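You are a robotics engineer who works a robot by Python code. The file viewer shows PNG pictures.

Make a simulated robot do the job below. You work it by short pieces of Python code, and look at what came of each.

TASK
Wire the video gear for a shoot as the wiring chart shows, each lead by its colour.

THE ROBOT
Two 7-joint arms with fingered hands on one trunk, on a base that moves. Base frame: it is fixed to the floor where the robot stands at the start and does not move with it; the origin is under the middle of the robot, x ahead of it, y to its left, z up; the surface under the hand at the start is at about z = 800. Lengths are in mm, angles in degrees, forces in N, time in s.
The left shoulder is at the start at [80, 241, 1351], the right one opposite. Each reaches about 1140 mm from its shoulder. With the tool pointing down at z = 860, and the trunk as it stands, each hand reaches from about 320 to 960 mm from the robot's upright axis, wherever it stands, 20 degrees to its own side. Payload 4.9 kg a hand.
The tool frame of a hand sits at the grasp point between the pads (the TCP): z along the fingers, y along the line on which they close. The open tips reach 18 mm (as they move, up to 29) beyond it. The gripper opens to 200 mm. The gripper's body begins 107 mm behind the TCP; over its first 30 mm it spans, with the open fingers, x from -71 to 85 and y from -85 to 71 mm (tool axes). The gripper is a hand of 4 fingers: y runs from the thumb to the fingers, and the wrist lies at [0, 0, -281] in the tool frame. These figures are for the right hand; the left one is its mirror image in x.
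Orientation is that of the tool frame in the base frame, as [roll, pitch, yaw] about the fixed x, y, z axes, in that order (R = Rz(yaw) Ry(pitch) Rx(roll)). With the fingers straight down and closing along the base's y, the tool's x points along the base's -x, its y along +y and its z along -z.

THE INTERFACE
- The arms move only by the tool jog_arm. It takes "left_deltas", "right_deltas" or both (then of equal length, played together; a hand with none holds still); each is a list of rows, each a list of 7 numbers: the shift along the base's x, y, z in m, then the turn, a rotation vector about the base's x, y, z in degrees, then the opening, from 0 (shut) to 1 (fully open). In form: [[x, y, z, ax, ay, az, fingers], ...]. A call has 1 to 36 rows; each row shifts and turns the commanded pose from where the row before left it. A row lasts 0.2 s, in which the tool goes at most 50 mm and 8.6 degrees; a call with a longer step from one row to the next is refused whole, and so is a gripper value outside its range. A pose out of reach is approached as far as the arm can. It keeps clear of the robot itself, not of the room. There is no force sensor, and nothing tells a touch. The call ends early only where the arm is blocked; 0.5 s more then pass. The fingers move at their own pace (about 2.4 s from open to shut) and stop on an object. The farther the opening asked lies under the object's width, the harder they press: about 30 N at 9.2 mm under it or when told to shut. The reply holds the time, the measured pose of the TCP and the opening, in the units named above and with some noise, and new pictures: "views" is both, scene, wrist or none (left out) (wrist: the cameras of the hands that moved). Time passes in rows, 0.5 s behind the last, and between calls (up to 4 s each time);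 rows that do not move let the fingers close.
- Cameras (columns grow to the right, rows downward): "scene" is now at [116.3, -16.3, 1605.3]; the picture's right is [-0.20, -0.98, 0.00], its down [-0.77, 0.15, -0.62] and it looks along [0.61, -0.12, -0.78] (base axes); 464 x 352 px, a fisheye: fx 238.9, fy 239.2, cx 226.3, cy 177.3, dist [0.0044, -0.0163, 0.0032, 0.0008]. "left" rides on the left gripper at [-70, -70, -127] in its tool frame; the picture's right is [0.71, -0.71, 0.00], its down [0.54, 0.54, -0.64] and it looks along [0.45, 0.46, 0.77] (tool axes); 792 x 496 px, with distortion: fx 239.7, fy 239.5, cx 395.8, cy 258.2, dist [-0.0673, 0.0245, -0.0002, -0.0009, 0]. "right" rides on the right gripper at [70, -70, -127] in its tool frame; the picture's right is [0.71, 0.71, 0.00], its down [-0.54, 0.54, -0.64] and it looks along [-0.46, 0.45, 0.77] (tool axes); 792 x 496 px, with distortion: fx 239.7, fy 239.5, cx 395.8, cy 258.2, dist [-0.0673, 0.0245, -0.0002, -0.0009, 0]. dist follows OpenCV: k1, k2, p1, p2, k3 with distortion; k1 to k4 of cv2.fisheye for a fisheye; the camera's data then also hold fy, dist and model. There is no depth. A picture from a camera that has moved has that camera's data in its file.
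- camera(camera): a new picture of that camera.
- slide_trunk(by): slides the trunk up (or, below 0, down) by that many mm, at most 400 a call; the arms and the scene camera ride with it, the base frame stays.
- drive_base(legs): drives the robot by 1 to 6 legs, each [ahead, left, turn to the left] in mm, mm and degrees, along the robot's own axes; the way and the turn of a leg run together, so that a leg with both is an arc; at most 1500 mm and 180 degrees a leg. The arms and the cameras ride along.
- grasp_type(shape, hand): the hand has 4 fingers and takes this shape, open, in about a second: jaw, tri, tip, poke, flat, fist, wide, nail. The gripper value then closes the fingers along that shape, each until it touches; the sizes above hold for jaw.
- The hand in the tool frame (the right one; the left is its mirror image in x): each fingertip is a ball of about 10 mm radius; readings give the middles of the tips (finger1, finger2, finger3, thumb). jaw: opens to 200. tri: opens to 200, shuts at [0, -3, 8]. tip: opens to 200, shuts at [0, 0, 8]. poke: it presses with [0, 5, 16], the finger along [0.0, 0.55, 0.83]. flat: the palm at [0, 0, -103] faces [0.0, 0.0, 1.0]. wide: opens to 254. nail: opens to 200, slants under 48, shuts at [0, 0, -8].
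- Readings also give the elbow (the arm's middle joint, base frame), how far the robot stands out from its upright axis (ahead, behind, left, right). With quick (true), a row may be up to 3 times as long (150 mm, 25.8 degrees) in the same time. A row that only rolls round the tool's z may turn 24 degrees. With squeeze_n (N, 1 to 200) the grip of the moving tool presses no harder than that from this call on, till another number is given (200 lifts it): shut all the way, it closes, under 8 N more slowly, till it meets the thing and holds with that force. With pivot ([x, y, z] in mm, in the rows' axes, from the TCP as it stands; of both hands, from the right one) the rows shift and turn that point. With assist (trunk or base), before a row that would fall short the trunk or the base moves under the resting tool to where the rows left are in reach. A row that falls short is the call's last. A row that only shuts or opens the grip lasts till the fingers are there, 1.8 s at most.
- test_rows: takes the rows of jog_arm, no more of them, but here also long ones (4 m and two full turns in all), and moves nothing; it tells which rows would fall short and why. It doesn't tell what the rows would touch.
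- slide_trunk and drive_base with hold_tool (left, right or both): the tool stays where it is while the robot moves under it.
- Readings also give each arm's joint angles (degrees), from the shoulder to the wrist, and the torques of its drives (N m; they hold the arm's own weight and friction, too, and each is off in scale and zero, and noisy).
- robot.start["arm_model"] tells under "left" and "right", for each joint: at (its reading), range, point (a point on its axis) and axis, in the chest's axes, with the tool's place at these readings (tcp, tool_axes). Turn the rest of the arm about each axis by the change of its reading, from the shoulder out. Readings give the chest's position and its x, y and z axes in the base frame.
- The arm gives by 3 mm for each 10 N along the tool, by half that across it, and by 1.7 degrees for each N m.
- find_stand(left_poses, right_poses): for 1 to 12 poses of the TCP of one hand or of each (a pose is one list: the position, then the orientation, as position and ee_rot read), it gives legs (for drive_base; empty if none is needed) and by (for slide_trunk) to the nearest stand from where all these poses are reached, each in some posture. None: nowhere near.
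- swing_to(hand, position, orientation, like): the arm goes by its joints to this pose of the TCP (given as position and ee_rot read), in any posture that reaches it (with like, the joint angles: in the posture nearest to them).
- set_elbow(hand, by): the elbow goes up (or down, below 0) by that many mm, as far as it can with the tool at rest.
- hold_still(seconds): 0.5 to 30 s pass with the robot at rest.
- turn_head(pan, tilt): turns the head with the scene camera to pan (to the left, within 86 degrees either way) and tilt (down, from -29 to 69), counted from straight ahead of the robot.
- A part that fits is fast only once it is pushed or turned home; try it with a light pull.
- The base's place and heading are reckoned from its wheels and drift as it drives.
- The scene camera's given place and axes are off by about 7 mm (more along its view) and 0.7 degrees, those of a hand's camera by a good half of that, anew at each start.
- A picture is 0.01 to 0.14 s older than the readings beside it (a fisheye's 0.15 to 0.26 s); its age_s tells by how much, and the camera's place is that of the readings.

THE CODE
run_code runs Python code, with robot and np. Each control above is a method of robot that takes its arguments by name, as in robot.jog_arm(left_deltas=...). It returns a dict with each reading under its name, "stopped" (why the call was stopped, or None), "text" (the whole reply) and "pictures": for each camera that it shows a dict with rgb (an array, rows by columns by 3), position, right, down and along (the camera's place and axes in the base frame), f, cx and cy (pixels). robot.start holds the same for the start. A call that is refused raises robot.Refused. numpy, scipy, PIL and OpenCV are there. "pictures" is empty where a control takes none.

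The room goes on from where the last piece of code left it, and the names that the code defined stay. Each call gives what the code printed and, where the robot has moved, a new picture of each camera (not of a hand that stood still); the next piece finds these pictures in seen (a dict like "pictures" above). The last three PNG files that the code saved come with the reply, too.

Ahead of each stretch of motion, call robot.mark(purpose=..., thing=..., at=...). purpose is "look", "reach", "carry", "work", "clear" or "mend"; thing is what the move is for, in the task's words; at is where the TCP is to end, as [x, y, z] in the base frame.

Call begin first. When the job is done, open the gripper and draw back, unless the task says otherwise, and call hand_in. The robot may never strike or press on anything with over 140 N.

Request:
begin()

```text
The code runs in /workdir/runs/start0.
time_s: 0.0
left_position: [620.1, 272.3, 1119.6]
left_ee_rot: [180.0, -0.1, 180.0]
left_finger_gap: 199.9
left_shape: jaw
left_fingertips: [[-110.4, -0.3, 7.7], [-0.6, 110.3, 8.3], [109.9, -0.8, 7.8], [0.4, -109.7, 7.2]]
left_joint angles: [52.8, 72.7, -69.3, 114.0, 81.2, -115.3, 146.0]
left_joint torques: [1.77, 24.59, 15.4, 2.31, -0.05, -0.17, 0.03]
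left_elbow: [373.5, 559.4, 1233.8]
right_position: [583.2, -346.7, 1190.7]
right_ee_rot: [-180.0, -0.1, -180.0]
right_finger_gap: 199.8
right_shape: jaw
right_fingertips: [[108.4, -0.1, 8.0], [0.3, 109.3, 8.6], [-108.6, 0.2, 7.5], [0.4, -110.1, 7.1]]
right_joint angles: [62.4, 80.9, -66.2, 116.7, 92.2, -115.2, -37.2]
right_joint torques: [1.14, 38.96, 12.99, -0.62, -0.18, 0.27, -0.15]
right_elbow: [320.0, -619.0, 1294.9]
trunk travel left (down, up): [-369.0, 471.0]
robot x, y, heading: [-1.0, 2.5, -0.0]
stands out: [742.0, 300.0, 652.0, 708.0]
chest position: [6.9, 0.0, 1351.4]
chest axes: [[1.0, 0.0, -0.0044], [0.0, 1.0, 0.0003], [0.0044, -0.0003, 1.0]]
head pan, tilt: [-11.2, 51.3]
at 0 s; pictures: scene, right, left
```

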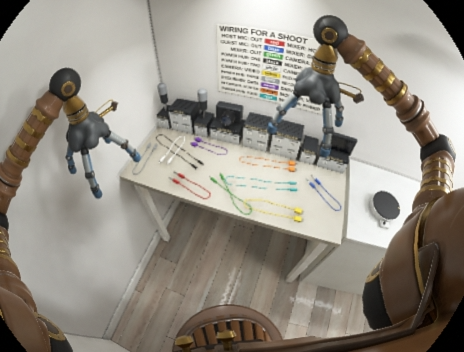

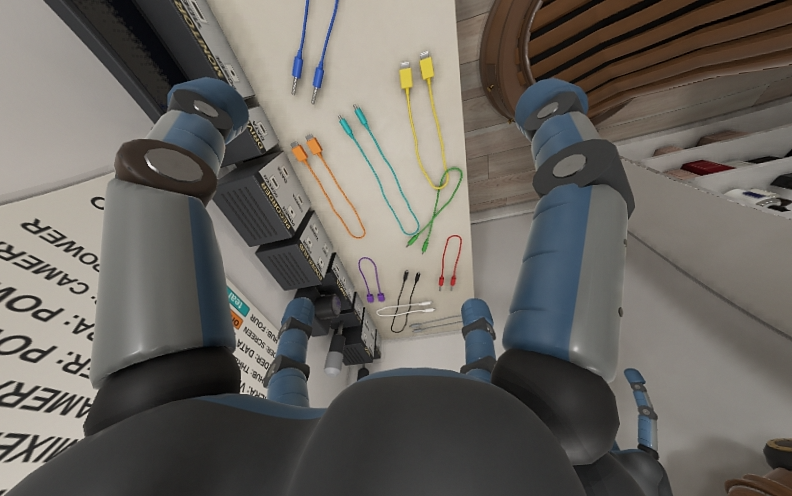

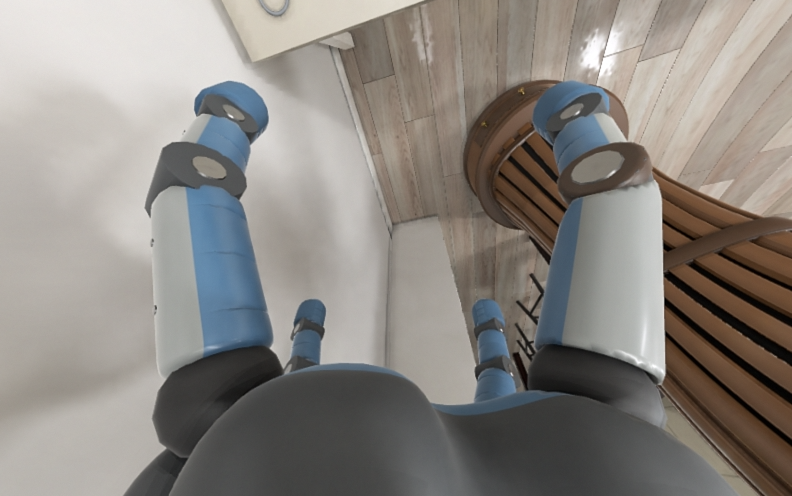

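```python
from PIL import Image
import cv2, json
print(robot.start.keys())
P=robot.start['pictures']
for k,v in P.items():
    print(k,{a:(b if a!='rgb' else b.shape) for a,b in v.items()})
print(robot.start['arm_model'])
def up(img,box,s,fn):
    im=Image.fromarray(img).crop(box); im=im.resize((im.width*s,im.height*s),Image.LANCZOS); im.save(fn)
up(P['scene']['rgb'],(110,10,370,260),5,'a.png')
up(P['right']['rgb'],(160,0,500,400),3,'b.png')
print([m for m in dir(robot) if not m.startswith('_')])
```

```text
dict_keys(['stopped', 'text', 'time_s', 'left_position', 'left_ee_rot', 'left_finger_gap', 'left_shape', 'left_fingertips', 'left_joint angles', 'left_joint torques', 'left_elbow', 'right_position', 'right_ee_rot', 'right_finger_gap', 'right_shape', 'right_fingertips', 'right_joint angles', 'right_joint torques', 'right_elbow', 'trunk travel left (down, up)', 'robot x, y, heading', 'stands out', 'chest position', 'chest axes', 'head pan, tilt', 'pictures', 'arm_model'])
scene {'position': array([ 116.3,  -16.3, 1605.3]), 'right': array([-1.950e-01, -9.808e-01,  5.000e-04]), 'down': array([-0.7686,  0.1524, -0.6213]), 'along': array([ 0.6093, -0.1215, -0.7835]), 'f': 238.9, 'cx': 226.3, 'cy': 177.3, 'fy': 239.2, 'dist': array([ 0.0044, -0.0163,  0.0032,  0.0008]), 'model': 'fisheye', 'age_s': 0.218, 'rgb': (352, 464, 3)}
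right {'position': array([ 513.7, -415.8, 1316.3]), 'right': array([-0.7074,  0.7068, -0.001 ]), 'down': array([0.5414, 0.5427, 0.6421]), 'along': array([ 0.4544,  0.4537, -0.7665]), 'f': 239.7, 'cx': 395.8, 'cy': 258.2, 'fy': 239.5, 'dist': array([-0.0673,  0.0245, -0.0002, -0.0009,  0.    ]), 'model': 'radial', 'age_s': 0.024, 'rgb': (496, 792, 3)}
left {'position': array([ 690.4,  202.8, 1246.8]), 'right': array([-7.067e-01, -7.075e-01,  3.000e-04]), 'down': array([-0.5414,  0.5411,  0.6436]), 'along': array([-0.4555,  0.4546, -0.7654]), 'f': 239.7, 'cx': 395.8, 'cy': 258.2, 'fy': 239.5, 'dist': array([-0.0673,  0.0245, -0.0002, -0.0009,  0.    ]), 'model': 'radial', 'age_s': 0.042, 'rgb': (496, 792, 3)}
{'left': {'at': [52.78, 72.68, -69.29, 114.01, 81.24, -115.34, 146.04], 'range': [[-107.0, 107.0], [-66.0, 124.0], [-147.0, 147.0], [2.0, 147.0], [-164.0, 164.0], [-115.0, 115.0], [-172.0, 172.0]], 'point': [[73.6, 241.4, 110.7], [74.1, 241.4, 0.4], [151.7, 343.4, -39.3], [366.3, 561.4, -117.6], [468.1, 483.0, -66.0], [608.9, 272.6, 55.3], [609.4, 272.6, -14.7]], 'axis': [[-0.0044, 0.0003, 1.0], [0.7963, -0.6049, 0.0037], [-0.5787, -0.7601, 0.2955], [0.117, -0.436, -0.8923], [-0.5017, 0.7495, -0.432], [-0.8293, -0.5588, -0.0064], [-0.0078, 0.0002, 1.0]], 'slides': [False, False, False, False, False, False, False], 'tcp': [611.1, 272.6, -225.4], 'tool_axes': [[-1.0, -0.0001, -0.0078], [-0.0001, 1.0, -0.0002], [0.0078, -0.0002, -1.0]]}, 'right': {'at': [62.43, 80.9, -66.18, 116.67, 92.19, -115.2, -37.23], 'range': [[-107.0, 107.0], [-66.0, 124.0], [-147.0, 147.0], [2.0, 147.0], [-164.0, 164.0], [-115.0, 115.0], [-172.0, 172.0]], 'point': [[73.6, -240.4, 110.9], [74.1, -240.5, 0.6], [135.5, -357.9, -20.4], [313.5, -616.7, -52.5], [417.9, -547.1, 6.0], [570.6, -344.7, 126.5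], [571.1, -344.8, 56.5]], 'axis': [[0.0044, -0.0003, -1.0], [-0.8864, -0.4628, -0.0037], [0.4577, -0.8753, -0.1559], [-0.2949, -0.3149, 0.9021], [0.544, 0.7208, 0.4294], [0.7962, -0.6049, 0.0068], [0.0078, -0.0009, -1.0]], 'slides': [False, False, False, False, False, False, False], 'tcp': [572.8, -345.0, -154.2], 'tool_axes': [[-1.0, 0.0, -0.0078], [0.0, 1.0, -0.0009], [0.0078, -0.0009, -1.0]]}}
['Refused', 'start']
at 0 s; pictures: a.png, b.png
```

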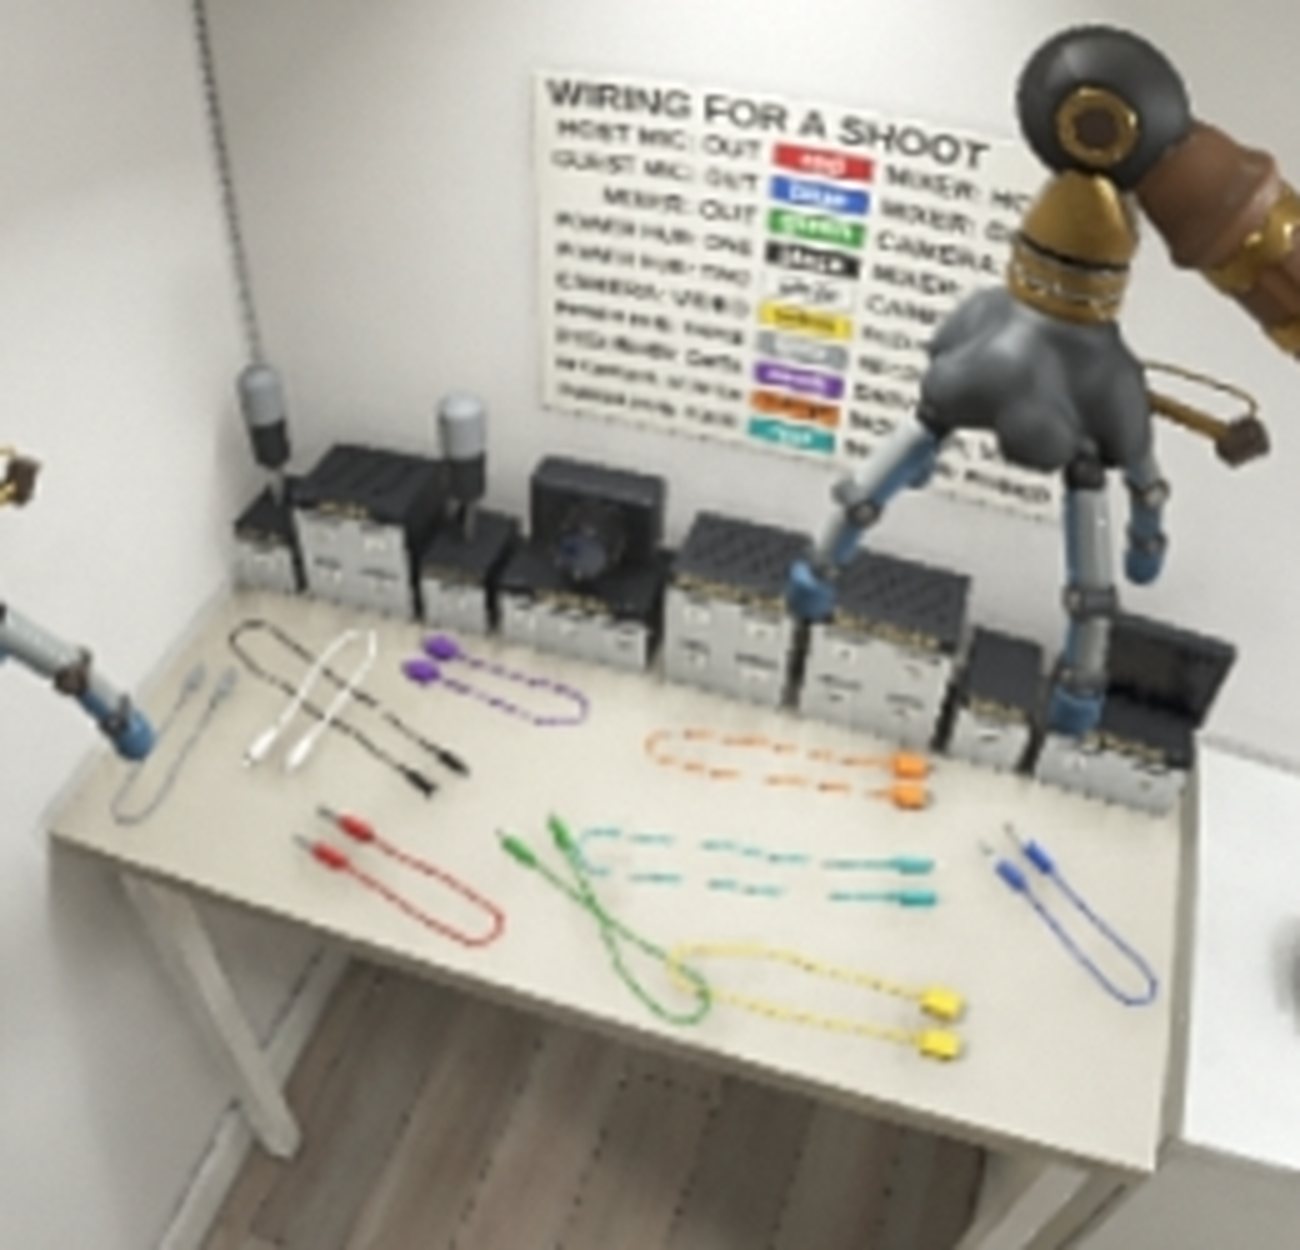

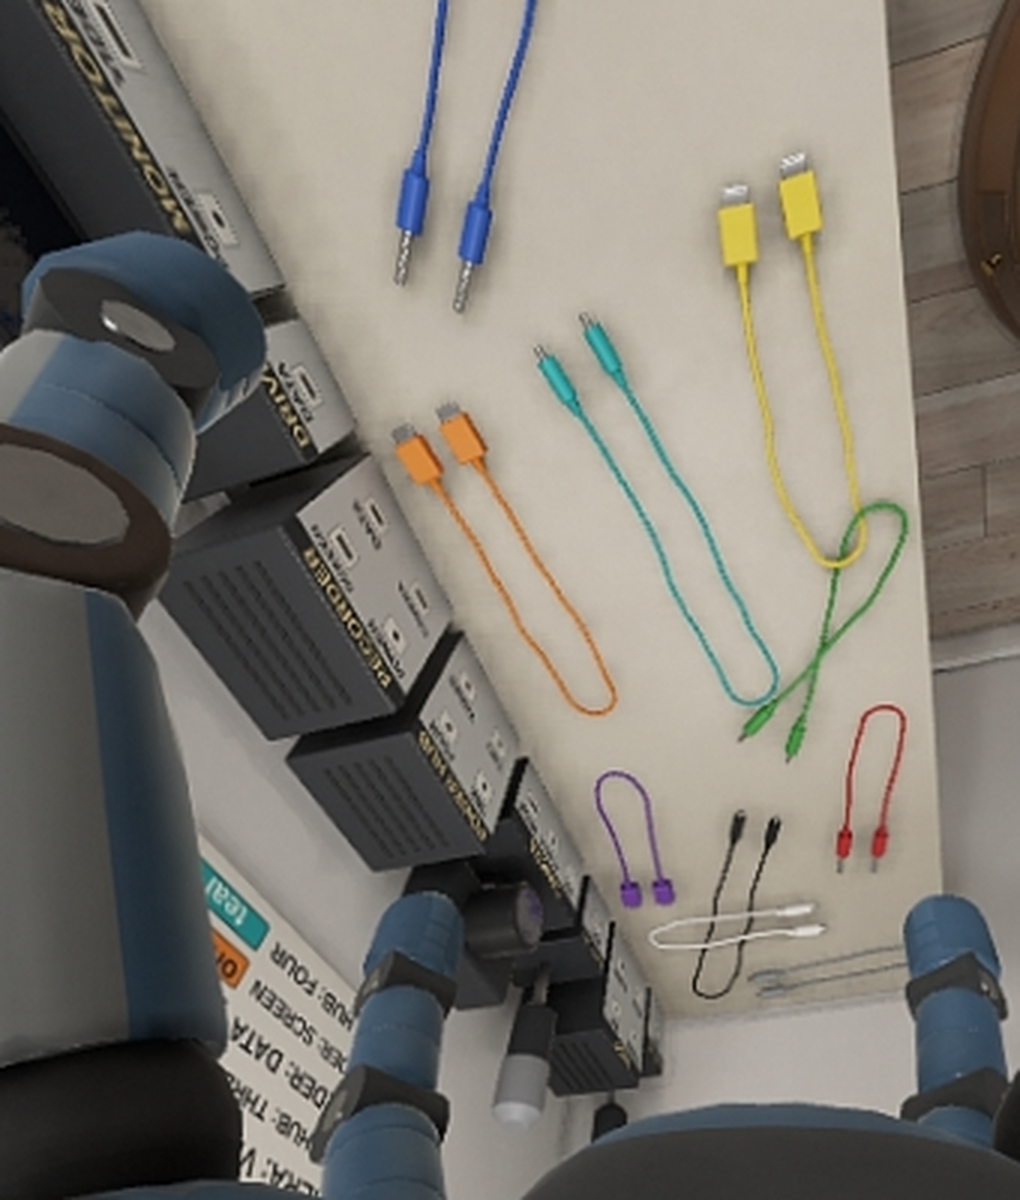

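```python
from scipy.spatial.transform import Rotation as Rot
np.set_printoptions(suppress=True,precision=1,linewidth=160)
def camR(c): return np.stack([c['right'],c['down'],c['along']],1)
def K(c): return np.array([[c['f'],0,c['cx']],[0,c.get('fy',c['f']),c['cy']],[0,0,1.]])
def rays(c,uv):
    uv=np.array(uv,float).reshape(-1,1,2)
    if c['model']=='fisheye': n=cv2.fisheye.undistortPoints(uv,K(c),np.array(c['dist'],float))
    else: n=cv2.undistortPointsIter(uv,K(c),np.array(c['dist'],float),None,None,(cv2.TERM_CRITERIA_COUNT|cv2.TERM_CRITERIA_EPS,100,1e-9))
    n=n.reshape(-1,2); d=np.c_[n,np.ones(len(n))]@camR(c).T
    return d/np.linalg.norm(d,axis=1,keepdims=True)
def proj(c,X):
    X=np.array(X,float).reshape(-1,3); q=(X-c['position'])@camR(c)
    d=c['dist']
    if c['model']=='fisheye':
        r=np.hypot(q[:,0],q[:,1])+1e-12; th=np.arctan2(r,q[:,2])
        td=th*(1+d[0]*th**2+d[1]*th**4+d[2]*th**6+d[3]*th**8)
        x=q[:,0]/r*td;y=q[:,1]/r*td
    else:
        z=np.where(q[:,2]>1e-3,q[:,2],np.nan)
        a=q[:,0]/z;b=q[:,1]/z;r2=a*a+b*b
        k=1+d[0]*r2+d[1]*r2**2+d[4]*r2**3
        x=a*k+2*d[2]*a*b+d[3]*(r2+2*a*a); y=b*k+d[2]*(r2+2*b*b)+2*d[3]*a*b
    return np.c_[x*c['f']+c['cx'],y*c.get('fy',c['f'])+c['cy']]
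def onz(c,uv,z):
    d=rays(c,uv); t=(z-c['position'][2])/d[:,2]; return c['position']+d*t[:,None]
def tri(obs):
    A=np.zeros((3,3));b=np.zeros(3)
    for c,uv in obs:
        d=rays(c,uv)[0];M=np.eye(3)-np.outer(d,d);A+=M;b+=M@c['position']
    X=np.linalg.solve(A,b); return X,[float(np.linalg.norm(proj(c,X)[0]-uv)) for c,uv in obs]
S0,R0,L0=P['scene'],P['right'],P['left']
s=lambda x,y:(110+x/5-.5,10+y/5-.5)
r=lambda x,y:(160+x/3-.5,y/3-.5)
for n,a,b in [('yel1',s(940,1003),r(737,233)),('yel2',s(938,1045),r(800,203)),('or1',s(910,767),r(417,460)),('or2',s(910,796),r(462,438)),('teal',s(915,864),r(555,379)),('blue',s(1040,857),r(412,203)),('red',s(355,828),r(845,843)),('purp',s(440,650),r(630,893))]:
    print(n,*tri([(S0,a),(R0,b)]))
print(onz(S0,[s(50,830),s(1155,1168),s(1185,815),s(232,590)],800))
def ortho(c,x0,x1,y0,y1,z,res=1.0):
    xs=np.arange(x1,x0,-res);ys=np.arange(y1,y0,-res)
    X,Y=np.meshgrid(xs,ys,indexing='ij');uv=proj(c,np.c_[X.ravel(),Y.ravel(),np.full(X.size,z)]).astype(np.float32)
    return cv2.remap(c['rgb'],uv[:,0].reshape(X.shape),uv[:,1].reshape(X.shape),cv2.INTER_CUBIC)
Image.fromarray(ortho(S0,300,1100,-800,600,800)).save('a.png')
Image.fromarray(ortho(R0,300,1100,-800,600,800)).save('b.png')
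```

```text
yel1 [ 517.6 -389.3  804.2] [0.9470154638016217, 2.6349779001047384]
yel2 [ 482.2 -374.3  803.8] [0.9362594604399812, 2.656763414794591]
or1 [ 762.1 -454.6  802.5] [0.6380346682699856, 1.5230024678013045]
or2 [ 726.4 -439.9  805.8] [0.6502898731014822, 1.5691693649591]
teal [ 653.6 -417.   804.7] [0.6932842401180217, 1.724641438011663]
blue [ 635.  -531.3  810.5] [0.3840550111252699, 1.2804562164234132]
red [787.3  52.1 802.1] [0.8360605968531686, 1.2300626001700043]
purp [1007.1  -47.6  795. ] [0.6468132795340799, 1.0440952807607875]
[[ 849.5  342.9  800. ]
 [ 339.1 -510.6  800. ]
 [ 659.2 -711.8  800. ]
 [1155.4  166.9  800. ]]
at 0 s; pictures: a.png, b.png
```

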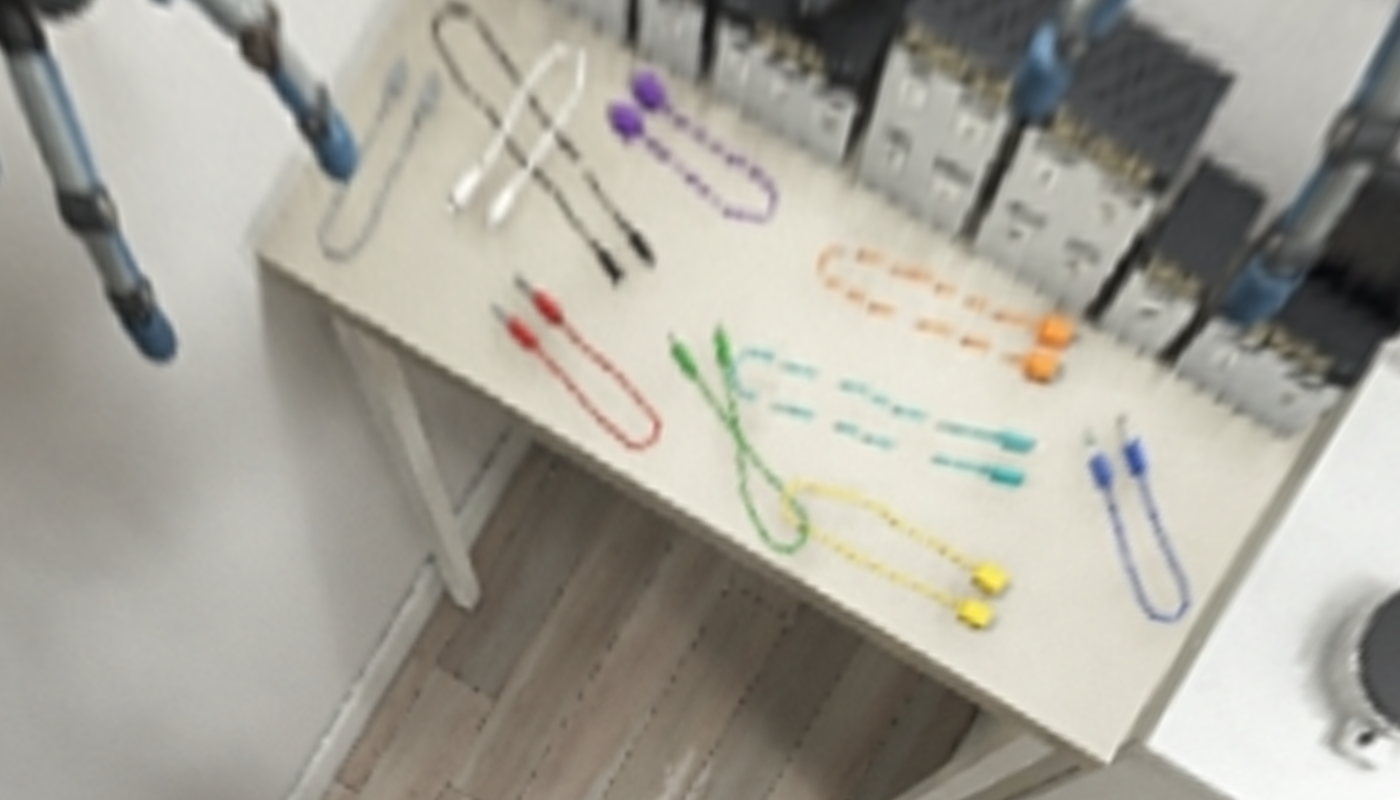

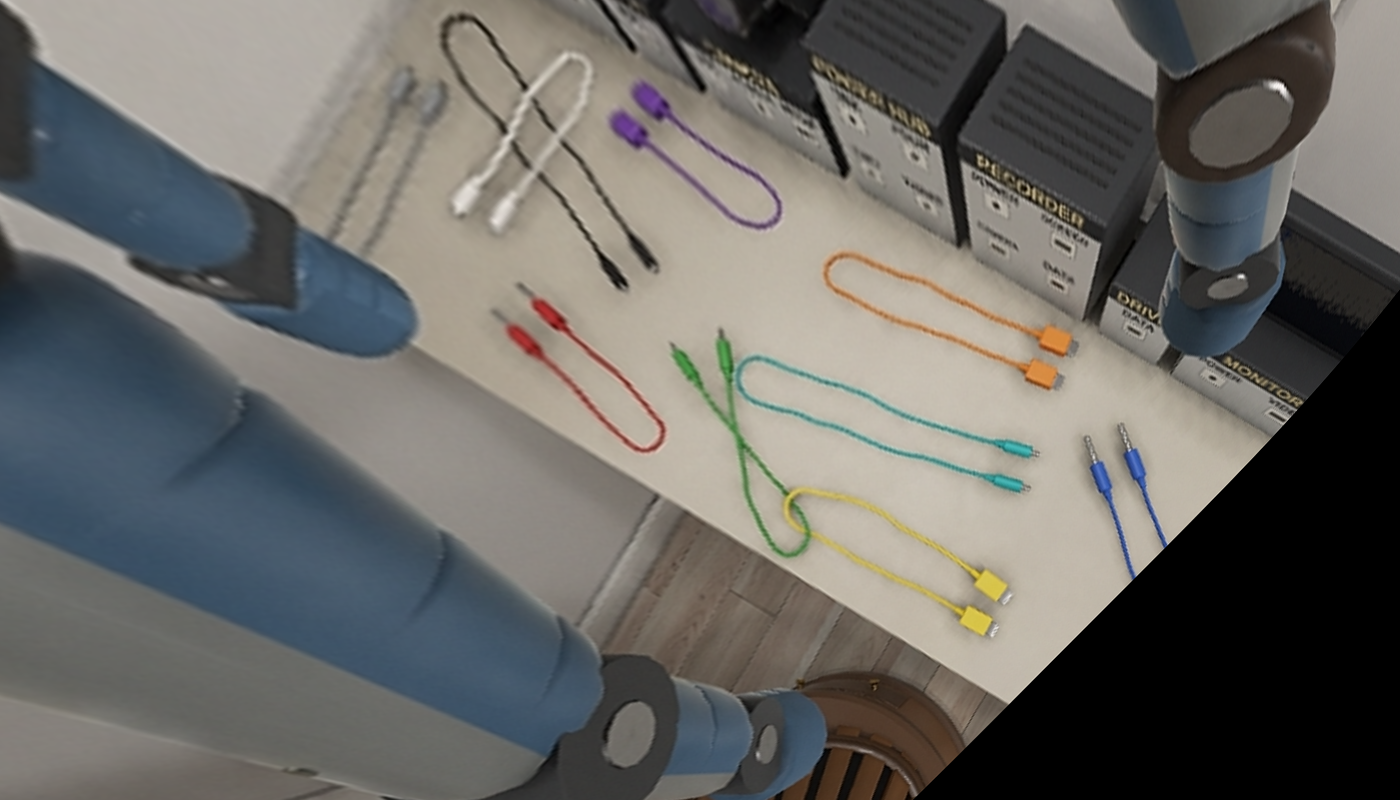

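```python
YAW=-30.9
def Rz(a): return Rot.from_euler('z',a,degrees=True).as_matrix()
def Ry(a): return Rot.from_euler('y',a,degrees=True).as_matrix()
def Rx(a): return Rot.from_euler('x',a,degrees=True).as_matrix()
def toT(X): return np.array(X,float)@Rz(YAW)
def toB(U): return np.array(U,float)@Rz(YAW).T
print(toT(onz(S0,[s(50,830),s(1155,1168),s(1185,815),s(232,590)],800)))
def plane(c,o,ex,ey,w,h,res):
    I,J=np.meshgrid(np.arange(int(w/res)),np.arange(int(h/res)))
    X=np.array(o)+I.reshape(-1,1)*res*np.array(ex)+J.reshape(-1,1)*res*np.array(ey)
    uv=np.nan_to_num(proj(c,X),nan=-99).astype(np.float32)
    return cv2.remap(c['rgb'],uv[:,0].reshape(I.shape),uv[:,1].reshape(I.shape),cv2.INTER_CUBIC)
def grid(im,a0,da,b0,db,res,step):
    im=im.copy();h,w=im.shape[:2]
    for a in np.arange(-3000,3000,step):
        x=int(round((a-a0)*da/res))
        if 0<=x<w: cv2.line(im,(x,0),(x,10),(255,0,0),1);cv2.putText(im,str(int(a)),(x+2,22),0,.4,(255,0,0),1)
        y=int(round((a-b0)*db/res))
        if 0<=y<h: cv2.line(im,(0,y),(10,y),(255,0,0),1);cv2.putText(im,str(int(a)),(12,y+4),0,.4,(255,0,0),1)
    return im
def top(c,u0,u1,v0,v1,z,res=1,step=50):
    return grid(plane(c,toB([u1,v1,z]),toB([0,-1,0]),toB([-1,0,0]),v1-v0,u1-u0,res),v1,-1,u1,-1,res,step)
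def front(c,u,v0,v1,z0,z1,res=1,step=50):
    return grid(plane(c,toB([u,v1,z1]),toB([0,-1,0]),[0,0,-1],v1-v0,z1-z0,res),v1,-1,z1,-1,res,step)
Image.fromarray(top(S0,-400,1400,-800,1100,0,2,100)).save('a.png')
Image.fromarray(np.vstack([top(R0,500,1000,-300,800,803,.8),top(S0,500,1000,-300,800,803,.8)])).save('b.png')
Image.fromarray(np.vstack([front(R0,912,-300,800,780,1050,.8),front(S0,912,-300,800,780,1050,.8)])).save('c.png')
```

```text
[[ 552.8  730.5  800. ]
 [ 553.2 -264.   800. ]
 [ 931.2 -272.2  800. ]
 [ 905.7  736.5  800. ]]
at 0 s; pictures: a.png, b.png, c.png
```

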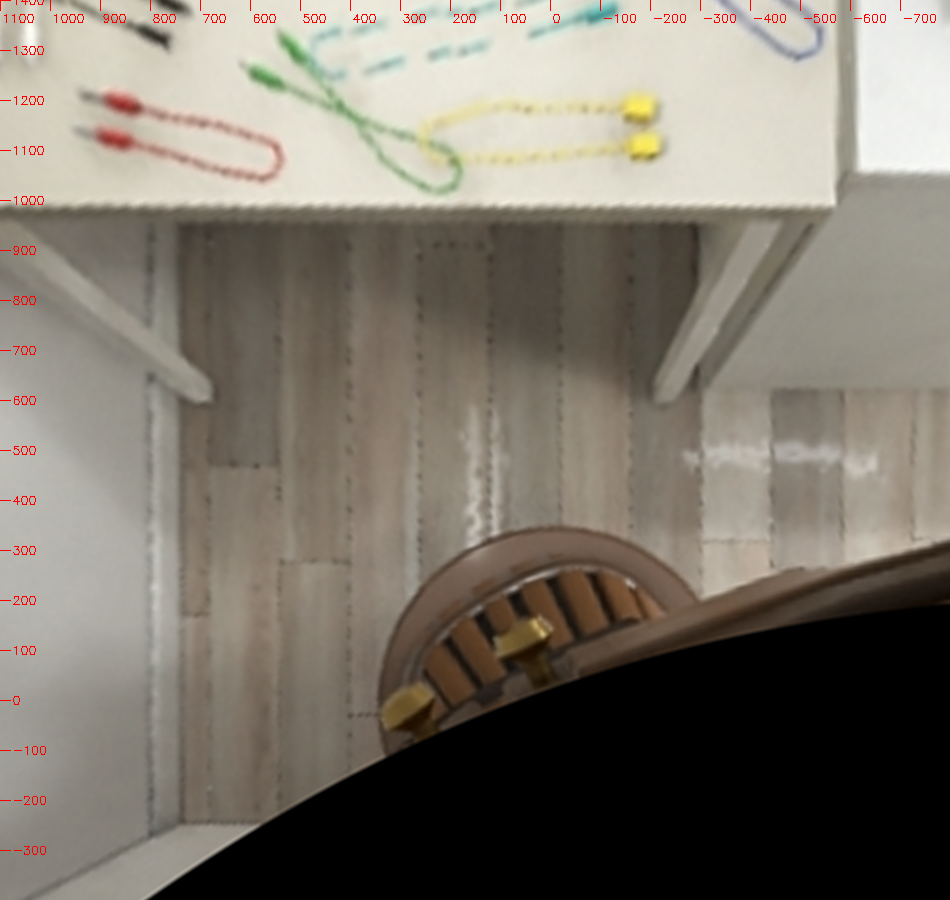

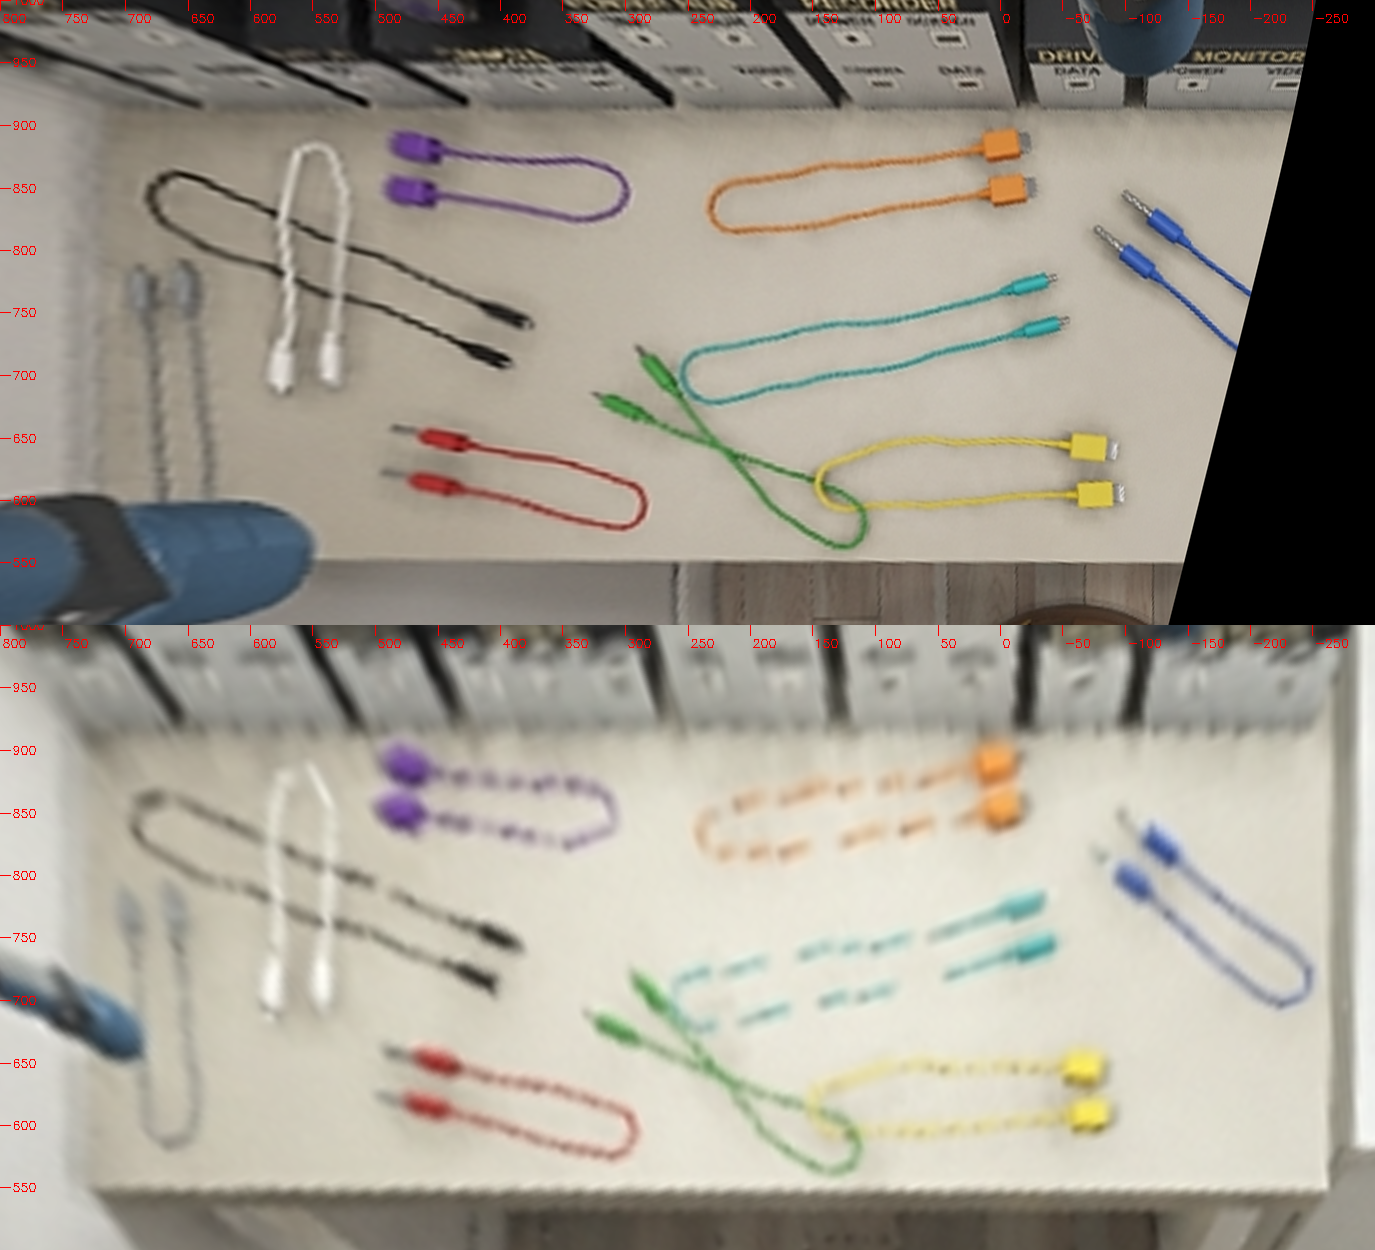

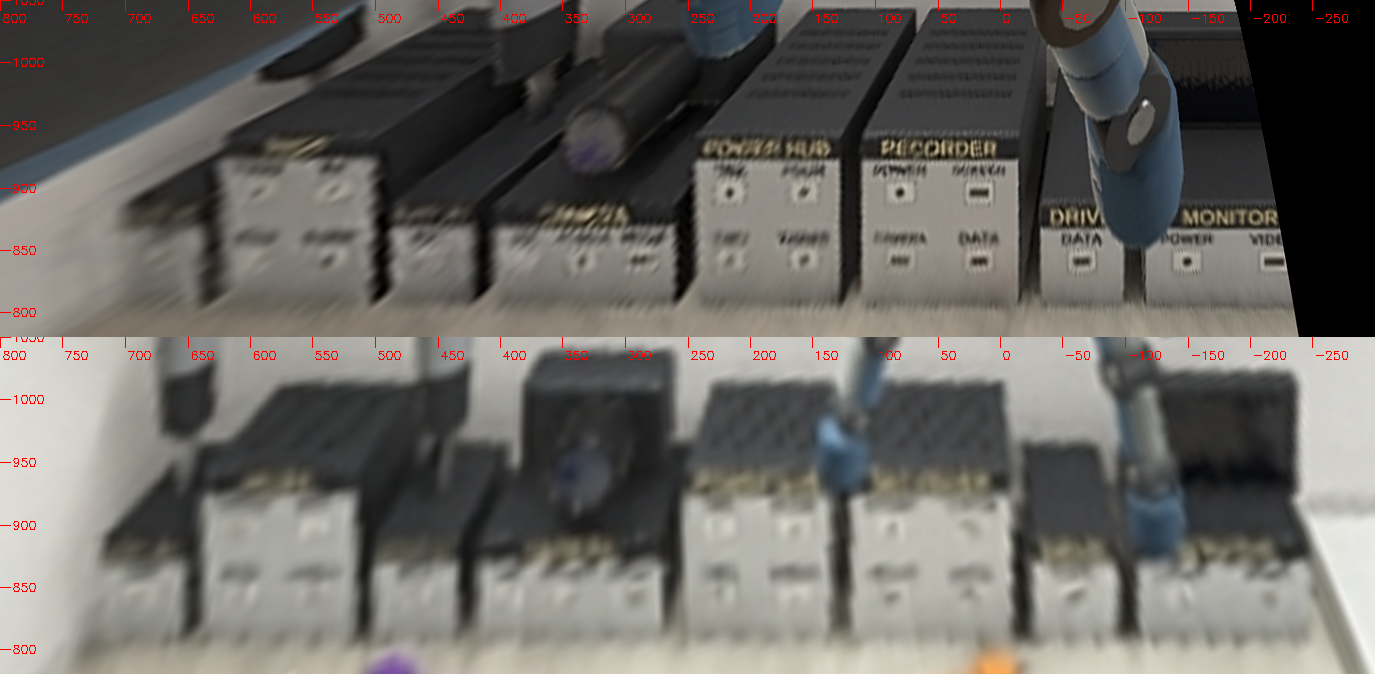

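```python
robot.mark(purpose="reach",thing="first plug of a lead",at=[583,-347,1191])
o=robot.grasp_type(shape='nail',hand='right'); print(o['text'])
Image.fromarray(top(L0,-1200,800,-1000,1100,0,2,100)).save('a.png')
```

```text
time_s: 0.9
left_position: [620.4, 272.2, 1119.9]
left_ee_rot: [179.9, -0.1, 180.0]
left_finger_gap: 199.9
left_shape: jaw
left_fingertips: [[-110.4, -0.3, 7.7], [-0.6, 110.3, 8.3], [109.9, -0.8, 7.8], [0.4, -109.7, 7.2]]
left_joint angles: [52.7, 72.7, -69.3, 113.9, 81.3, -115.4, 146.0]
left_joint torques: [1.75, 24.95, 15.64, 1.8, -0.03, -0.15, 0.08]
left_elbow: [373.5, 559.4, 1233.8]
right_position: [583.5, -346.9, 1190.9]
right_ee_rot: [-180.0, -0.1, -180.0]
right_finger_gap: 199.8
right_shape: nail
right_fingertips: [[145.3, 0.0, -11.3], [0.3, 109.3, 8.6], [-144.5, 0.3, -11.7], [0.4, -110.1, 7.1]]
right_joint angles: [62.4, 80.9, -66.2, 116.6, 92.2, -115.2, -37.3]
right_joint torques: [1.52, 38.79, 14.32, 0.67, -0.01, 0.34, -0.41]
right_elbow: [320.0, -619.0, 1294.9]
trunk travel left (down, up): [-369.0, 471.0]
robot x, y, heading: [-1.0, 2.5, -0.0]
stands out: [742.0, 300.0, 652.0, 708.0]
chest position: [6.9, 0.1, 1351.4]
chest axes: [[1.0, 0.0, -0.0044], [0.0, 1.0, 0.0003], [0.0044, -0.0003, 1.0]]
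head pan, tilt: [-11.2, 51.3]
at 1 s; pictures: scene, a.png
```

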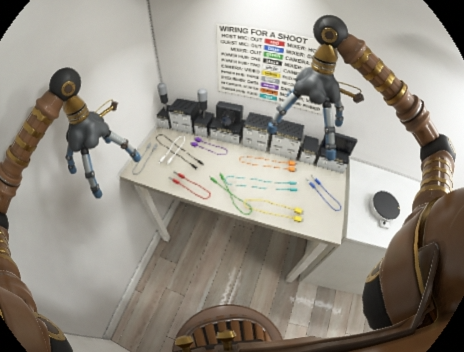

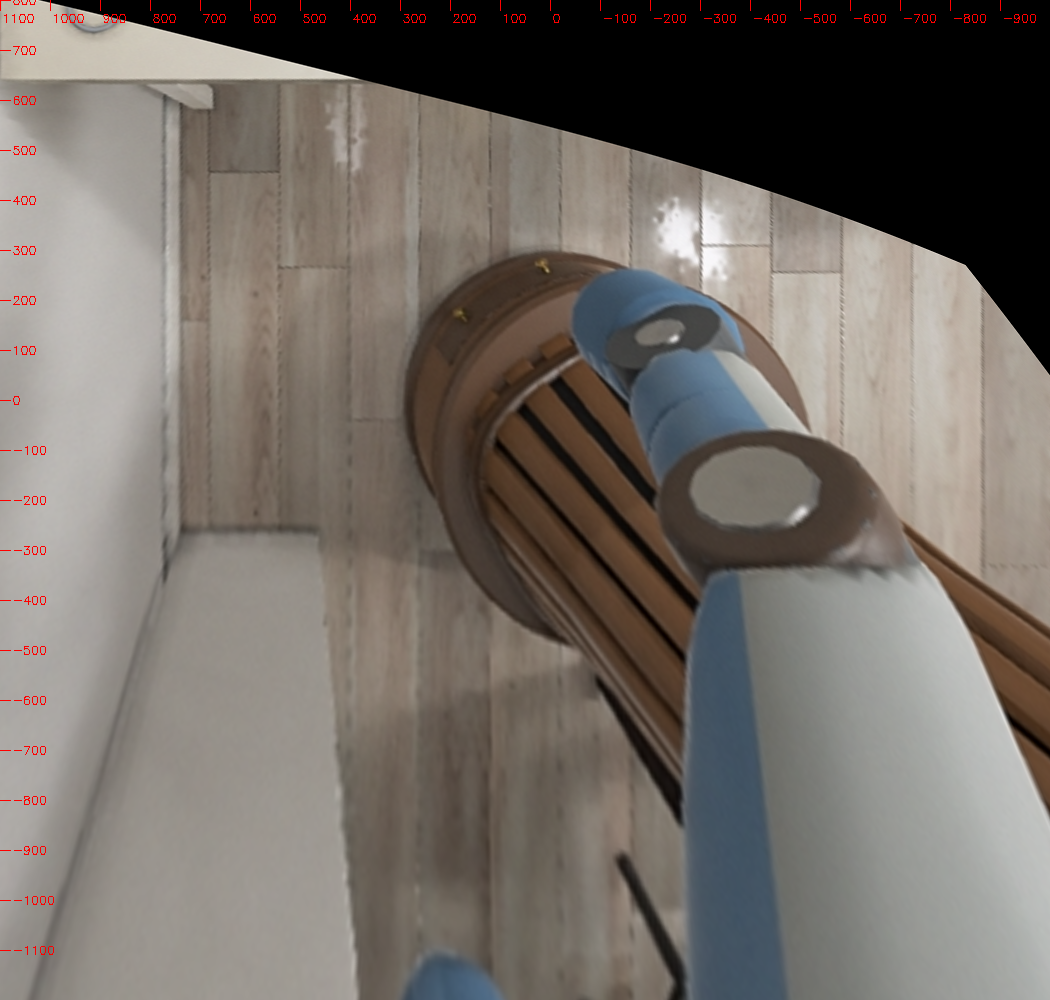

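```python
from scipy.optimize import least_squares
AM=robot.start['arm_model']
def fk(h,q):
    m=AM[h];R=np.eye(3);t=np.zeros(3);pts=[]
    for i in range(7):
        p=np.array(m['point'][i]);a=np.array(m['axis'][i]);a=a/np.linalg.norm(a)
        pts.append(R@p+t)
        Ri=cv2.Rodrigues(a*np.radians(q[i]-m['at'][i]))[0]
        t=R@(p-Ri@p)+t;R=R@Ri
    return R@np.array(m['tcp'])+t,R@np.array(m['tool_axes']).T,np.array(pts)
def RD(h,th,psi=0,roll=0,cam=0):
    # tool axes in the table frame; plug heading psi, lean th, roll about the plug axis, cam: turn about tool z
    p=np.array([1.,0,0]);q=np.array([0,1.,0]);z=np.array([0,0,-1.])
    x,y=((p-q),(-p-q)) if h=='right' else ((-p-q),(-p+q))
    R=np.stack([x/2**.5,y/2**.5,z],1)
    return Rz(psi)@Rx(roll)@Ry(-th)@R@Rz(cam)
def ik(h,X,R,q0,el=None,w=0.05):
    lo,hi=np.array(AM[h]['range']).T
    def f(q):
        x,r_,p=fk(h,q)
        return np.r_[x-X,np.degrees(cv2.Rodrigues(r_@R.T)[0].ravel())*5,(q-q0)*w*.1,(p[3][2]-el)*.05 if el is not None else 0]
    s_=least_squares(f,np.clip(q0,lo+.01,hi-.01),bounds=(lo,hi),max_nfev=60)
    return s_.x,np.linalg.norm(s_.fun[:6]),fk(h,s_.x)[2]
stand=np.array([200,70,1351.])
for h,vs in [('right',[-220,80,330]),('left',[200,450,680])]:
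  for cam in (0,90,-90):
    q0=np.array(AM[h]['at']);q0[5]=-40;q0[6]=0
    for v in vs:
        best=None
        for j7 in (-120,0,120):
            q0[6]=j7
            q,e,p=ik(h,np.array([890,v,850])-stand,RD(h,55,0,0,cam),q0,el=-130)
            if best is None or e<best[1]-.1: best=(q,e,p)
        q,e,p=best
        print(h,cam,v,q,round(e,1),p[3]+stand)
```

```text
right 0 -220 [  63.1   76.4 -131.3  117.6   -8.4  -57.8 -122.3] 0.0 [ 496.3 -538.2 1220.9]
right 0 80 [  18.8   75.9 -126.   108.1    8.4  -82.4 -106.2] 0.0 [ 690.4 -276.6 1220.8]
right 0 330 [ -14.6   75.3 -117.8   78.7   24.7  -80.6 -105.4] 0.0 [ 679.3  -27.4 1220.9]
right 90 -220 [  63.1   76.4 -131.3  117.6   -8.5  -57.8  -32.3] 0.0 [ 496.2 -538.2 1220.7]
right 90 80 [  18.8   75.9 -126.   108.1    8.4  -82.4  -16.2] 0.0 [ 690.4 -276.7 1220.7]
right 90 330 [ -14.6   75.3 -117.8   78.7   24.7  -80.6  -15.4] 0.0 [ 679.2  -27.4 1220.8]
right -90 -220 [  63.1   76.4 -131.2  117.6   -8.4  -57.8  147.6] 0.0 [ 496.1 -538.2 1220.6]
right -90 80 [ 88.4 -66.  -61.2 108.1  -8.7 -30.8 -15.8] 0.0 [ 300.   230.7 1151.6]
right -90 330 [ -14.6   75.2 -117.7   78.7   24.6  -80.6  164.5] 0.0 [ 679.2  -27.4 1220.7]
left 0 200 [  39.    76.3 -130.2  116.    -1.1  -74.9 -111.9] 0.0 [ 627.3  556.3 1220.9]
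left 0 450 [  74.5   76.4 -129.7  115.    -8.8  -45.9 -129. ] 0.0 [ 420.1  715.5 1220.7]
left 0 680 [  90.3   75.9 -122.    96.9    9.4  -14.9 -156.3] 0.0 [ 307.2  739.8 1220.8]
left 90 200 [  39.1   76.2 -130.2  116.    -1.2  -74.9  158. ] 0.0 [ 626.8  556.6 1220.3]
left 90 450 [  74.5   76.4 -129.7  115.    -8.9  -45.8  140.9] 0.0 [ 420.   715.6 1220.7]
left 90 680 [  90.4   75.7 -121.9   96.9   10.   -15.   113. ] 0.0 [ 306.5  739.6 1219.8]
left -90 200 [  39.    76.3 -130.2  116.    -1.1  -74.9  -21.9] 0.0 [ 627.1  556.5 1220.7]
left -90 450 [  74.5   76.3 -129.6  115.    -8.8  -45.8  -39.2] 0.0 [ 419.7  715.6 1220.4]
left -90 680 [  90.4   75.8 -121.9   96.9    9.8  -15.   -66.8] 0.0 [ 306.8  739.7 1220.2]
at 1 s; pictures: none, as the robot has not moved
```

```python
robot.mark(purpose="reach",thing="leads on the table",at=[500,-720,1191])
o=robot.grasp_type(shape='jaw',hand='right')
o=robot.drive_base(legs=[[209,-82,-30.9]]); print(o['text']); S1=o['pictures']['scene']
o=robot.turn_head(pan=20,tilt=48); S2=o['pictures']['scene']
R1=robot.camera(camera='right')['pictures']['right'];L1=robot.camera(camera='left')['pictures']['left']
Image.fromarray(np.vstack([front(S0,1010,-300,650,950,1400,1),front(S1,1010,-300,650,950,1400,1),front(S2,1010,-300,650,950,1400,1)])).save('a.png')
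Image.fromarray(np.vstack([top(R1,500,1000,-300,800,803,.8),top(L1,500,1000,-300,800,803,.8)])).save('b.png')
```

```text
time_s: 4.5
left_position: [844.9, -220.1, 1119.5]
left_ee_rot: [179.9, -0.1, 148.8]
left_finger_gap: 199.9
left_shape: jaw
left_fingertips: [[-110.4, -0.3, 7.7], [-0.6, 110.3, 8.3], [109.9, -0.8, 7.8], [0.4, -109.7, 7.2]]
left_joint angles: [52.8, 72.7, -69.3, 114.0, 81.3, -115.4, 146.0]
left_joint torques: [2.04, 24.79, 15.71, 1.94, 0.0, -0.21, 0.07]
left_elbow: [783.1, 156.3, 1231.2]
right_position: [490.7, -728.0, 1189.9]
right_ee_rot: [179.9, -0.1, 148.6]
right_finger_gap: 199.9
right_shape: jaw
right_fingertips: [[110.3, -0.6, 7.7], [0.3, 109.3, 8.6], [-109.4, 0.2, 8.1], [0.4, -110.1, 7.1]]
right_joint angles: [62.4, 80.9, -66.2, 116.7, 92.3, -115.2, -37.2]
right_joint torques: [1.14, 39.45, 13.72, 0.12, 0.13, 0.2, -0.33]
right_elbow: [125.5, -821.2, 1297.3]
trunk travel left (down, up): [-369.0, 471.0]
robot x, y, heading: [173.1, -132.5, -31.0]
stands out: [742.0, 300.0, 652.0, 708.0]
chest position: [176.7, -133.3, 1350.2]
chest axes: [[0.8544, -0.5197, -0.0046], [0.5197, 0.8544, 0.0005], [0.0037, -0.0028, 1.0]]
head pan, tilt: [-11.2, 51.3]
at 6 s; pictures: scene, right, left, a.png, b.png
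```

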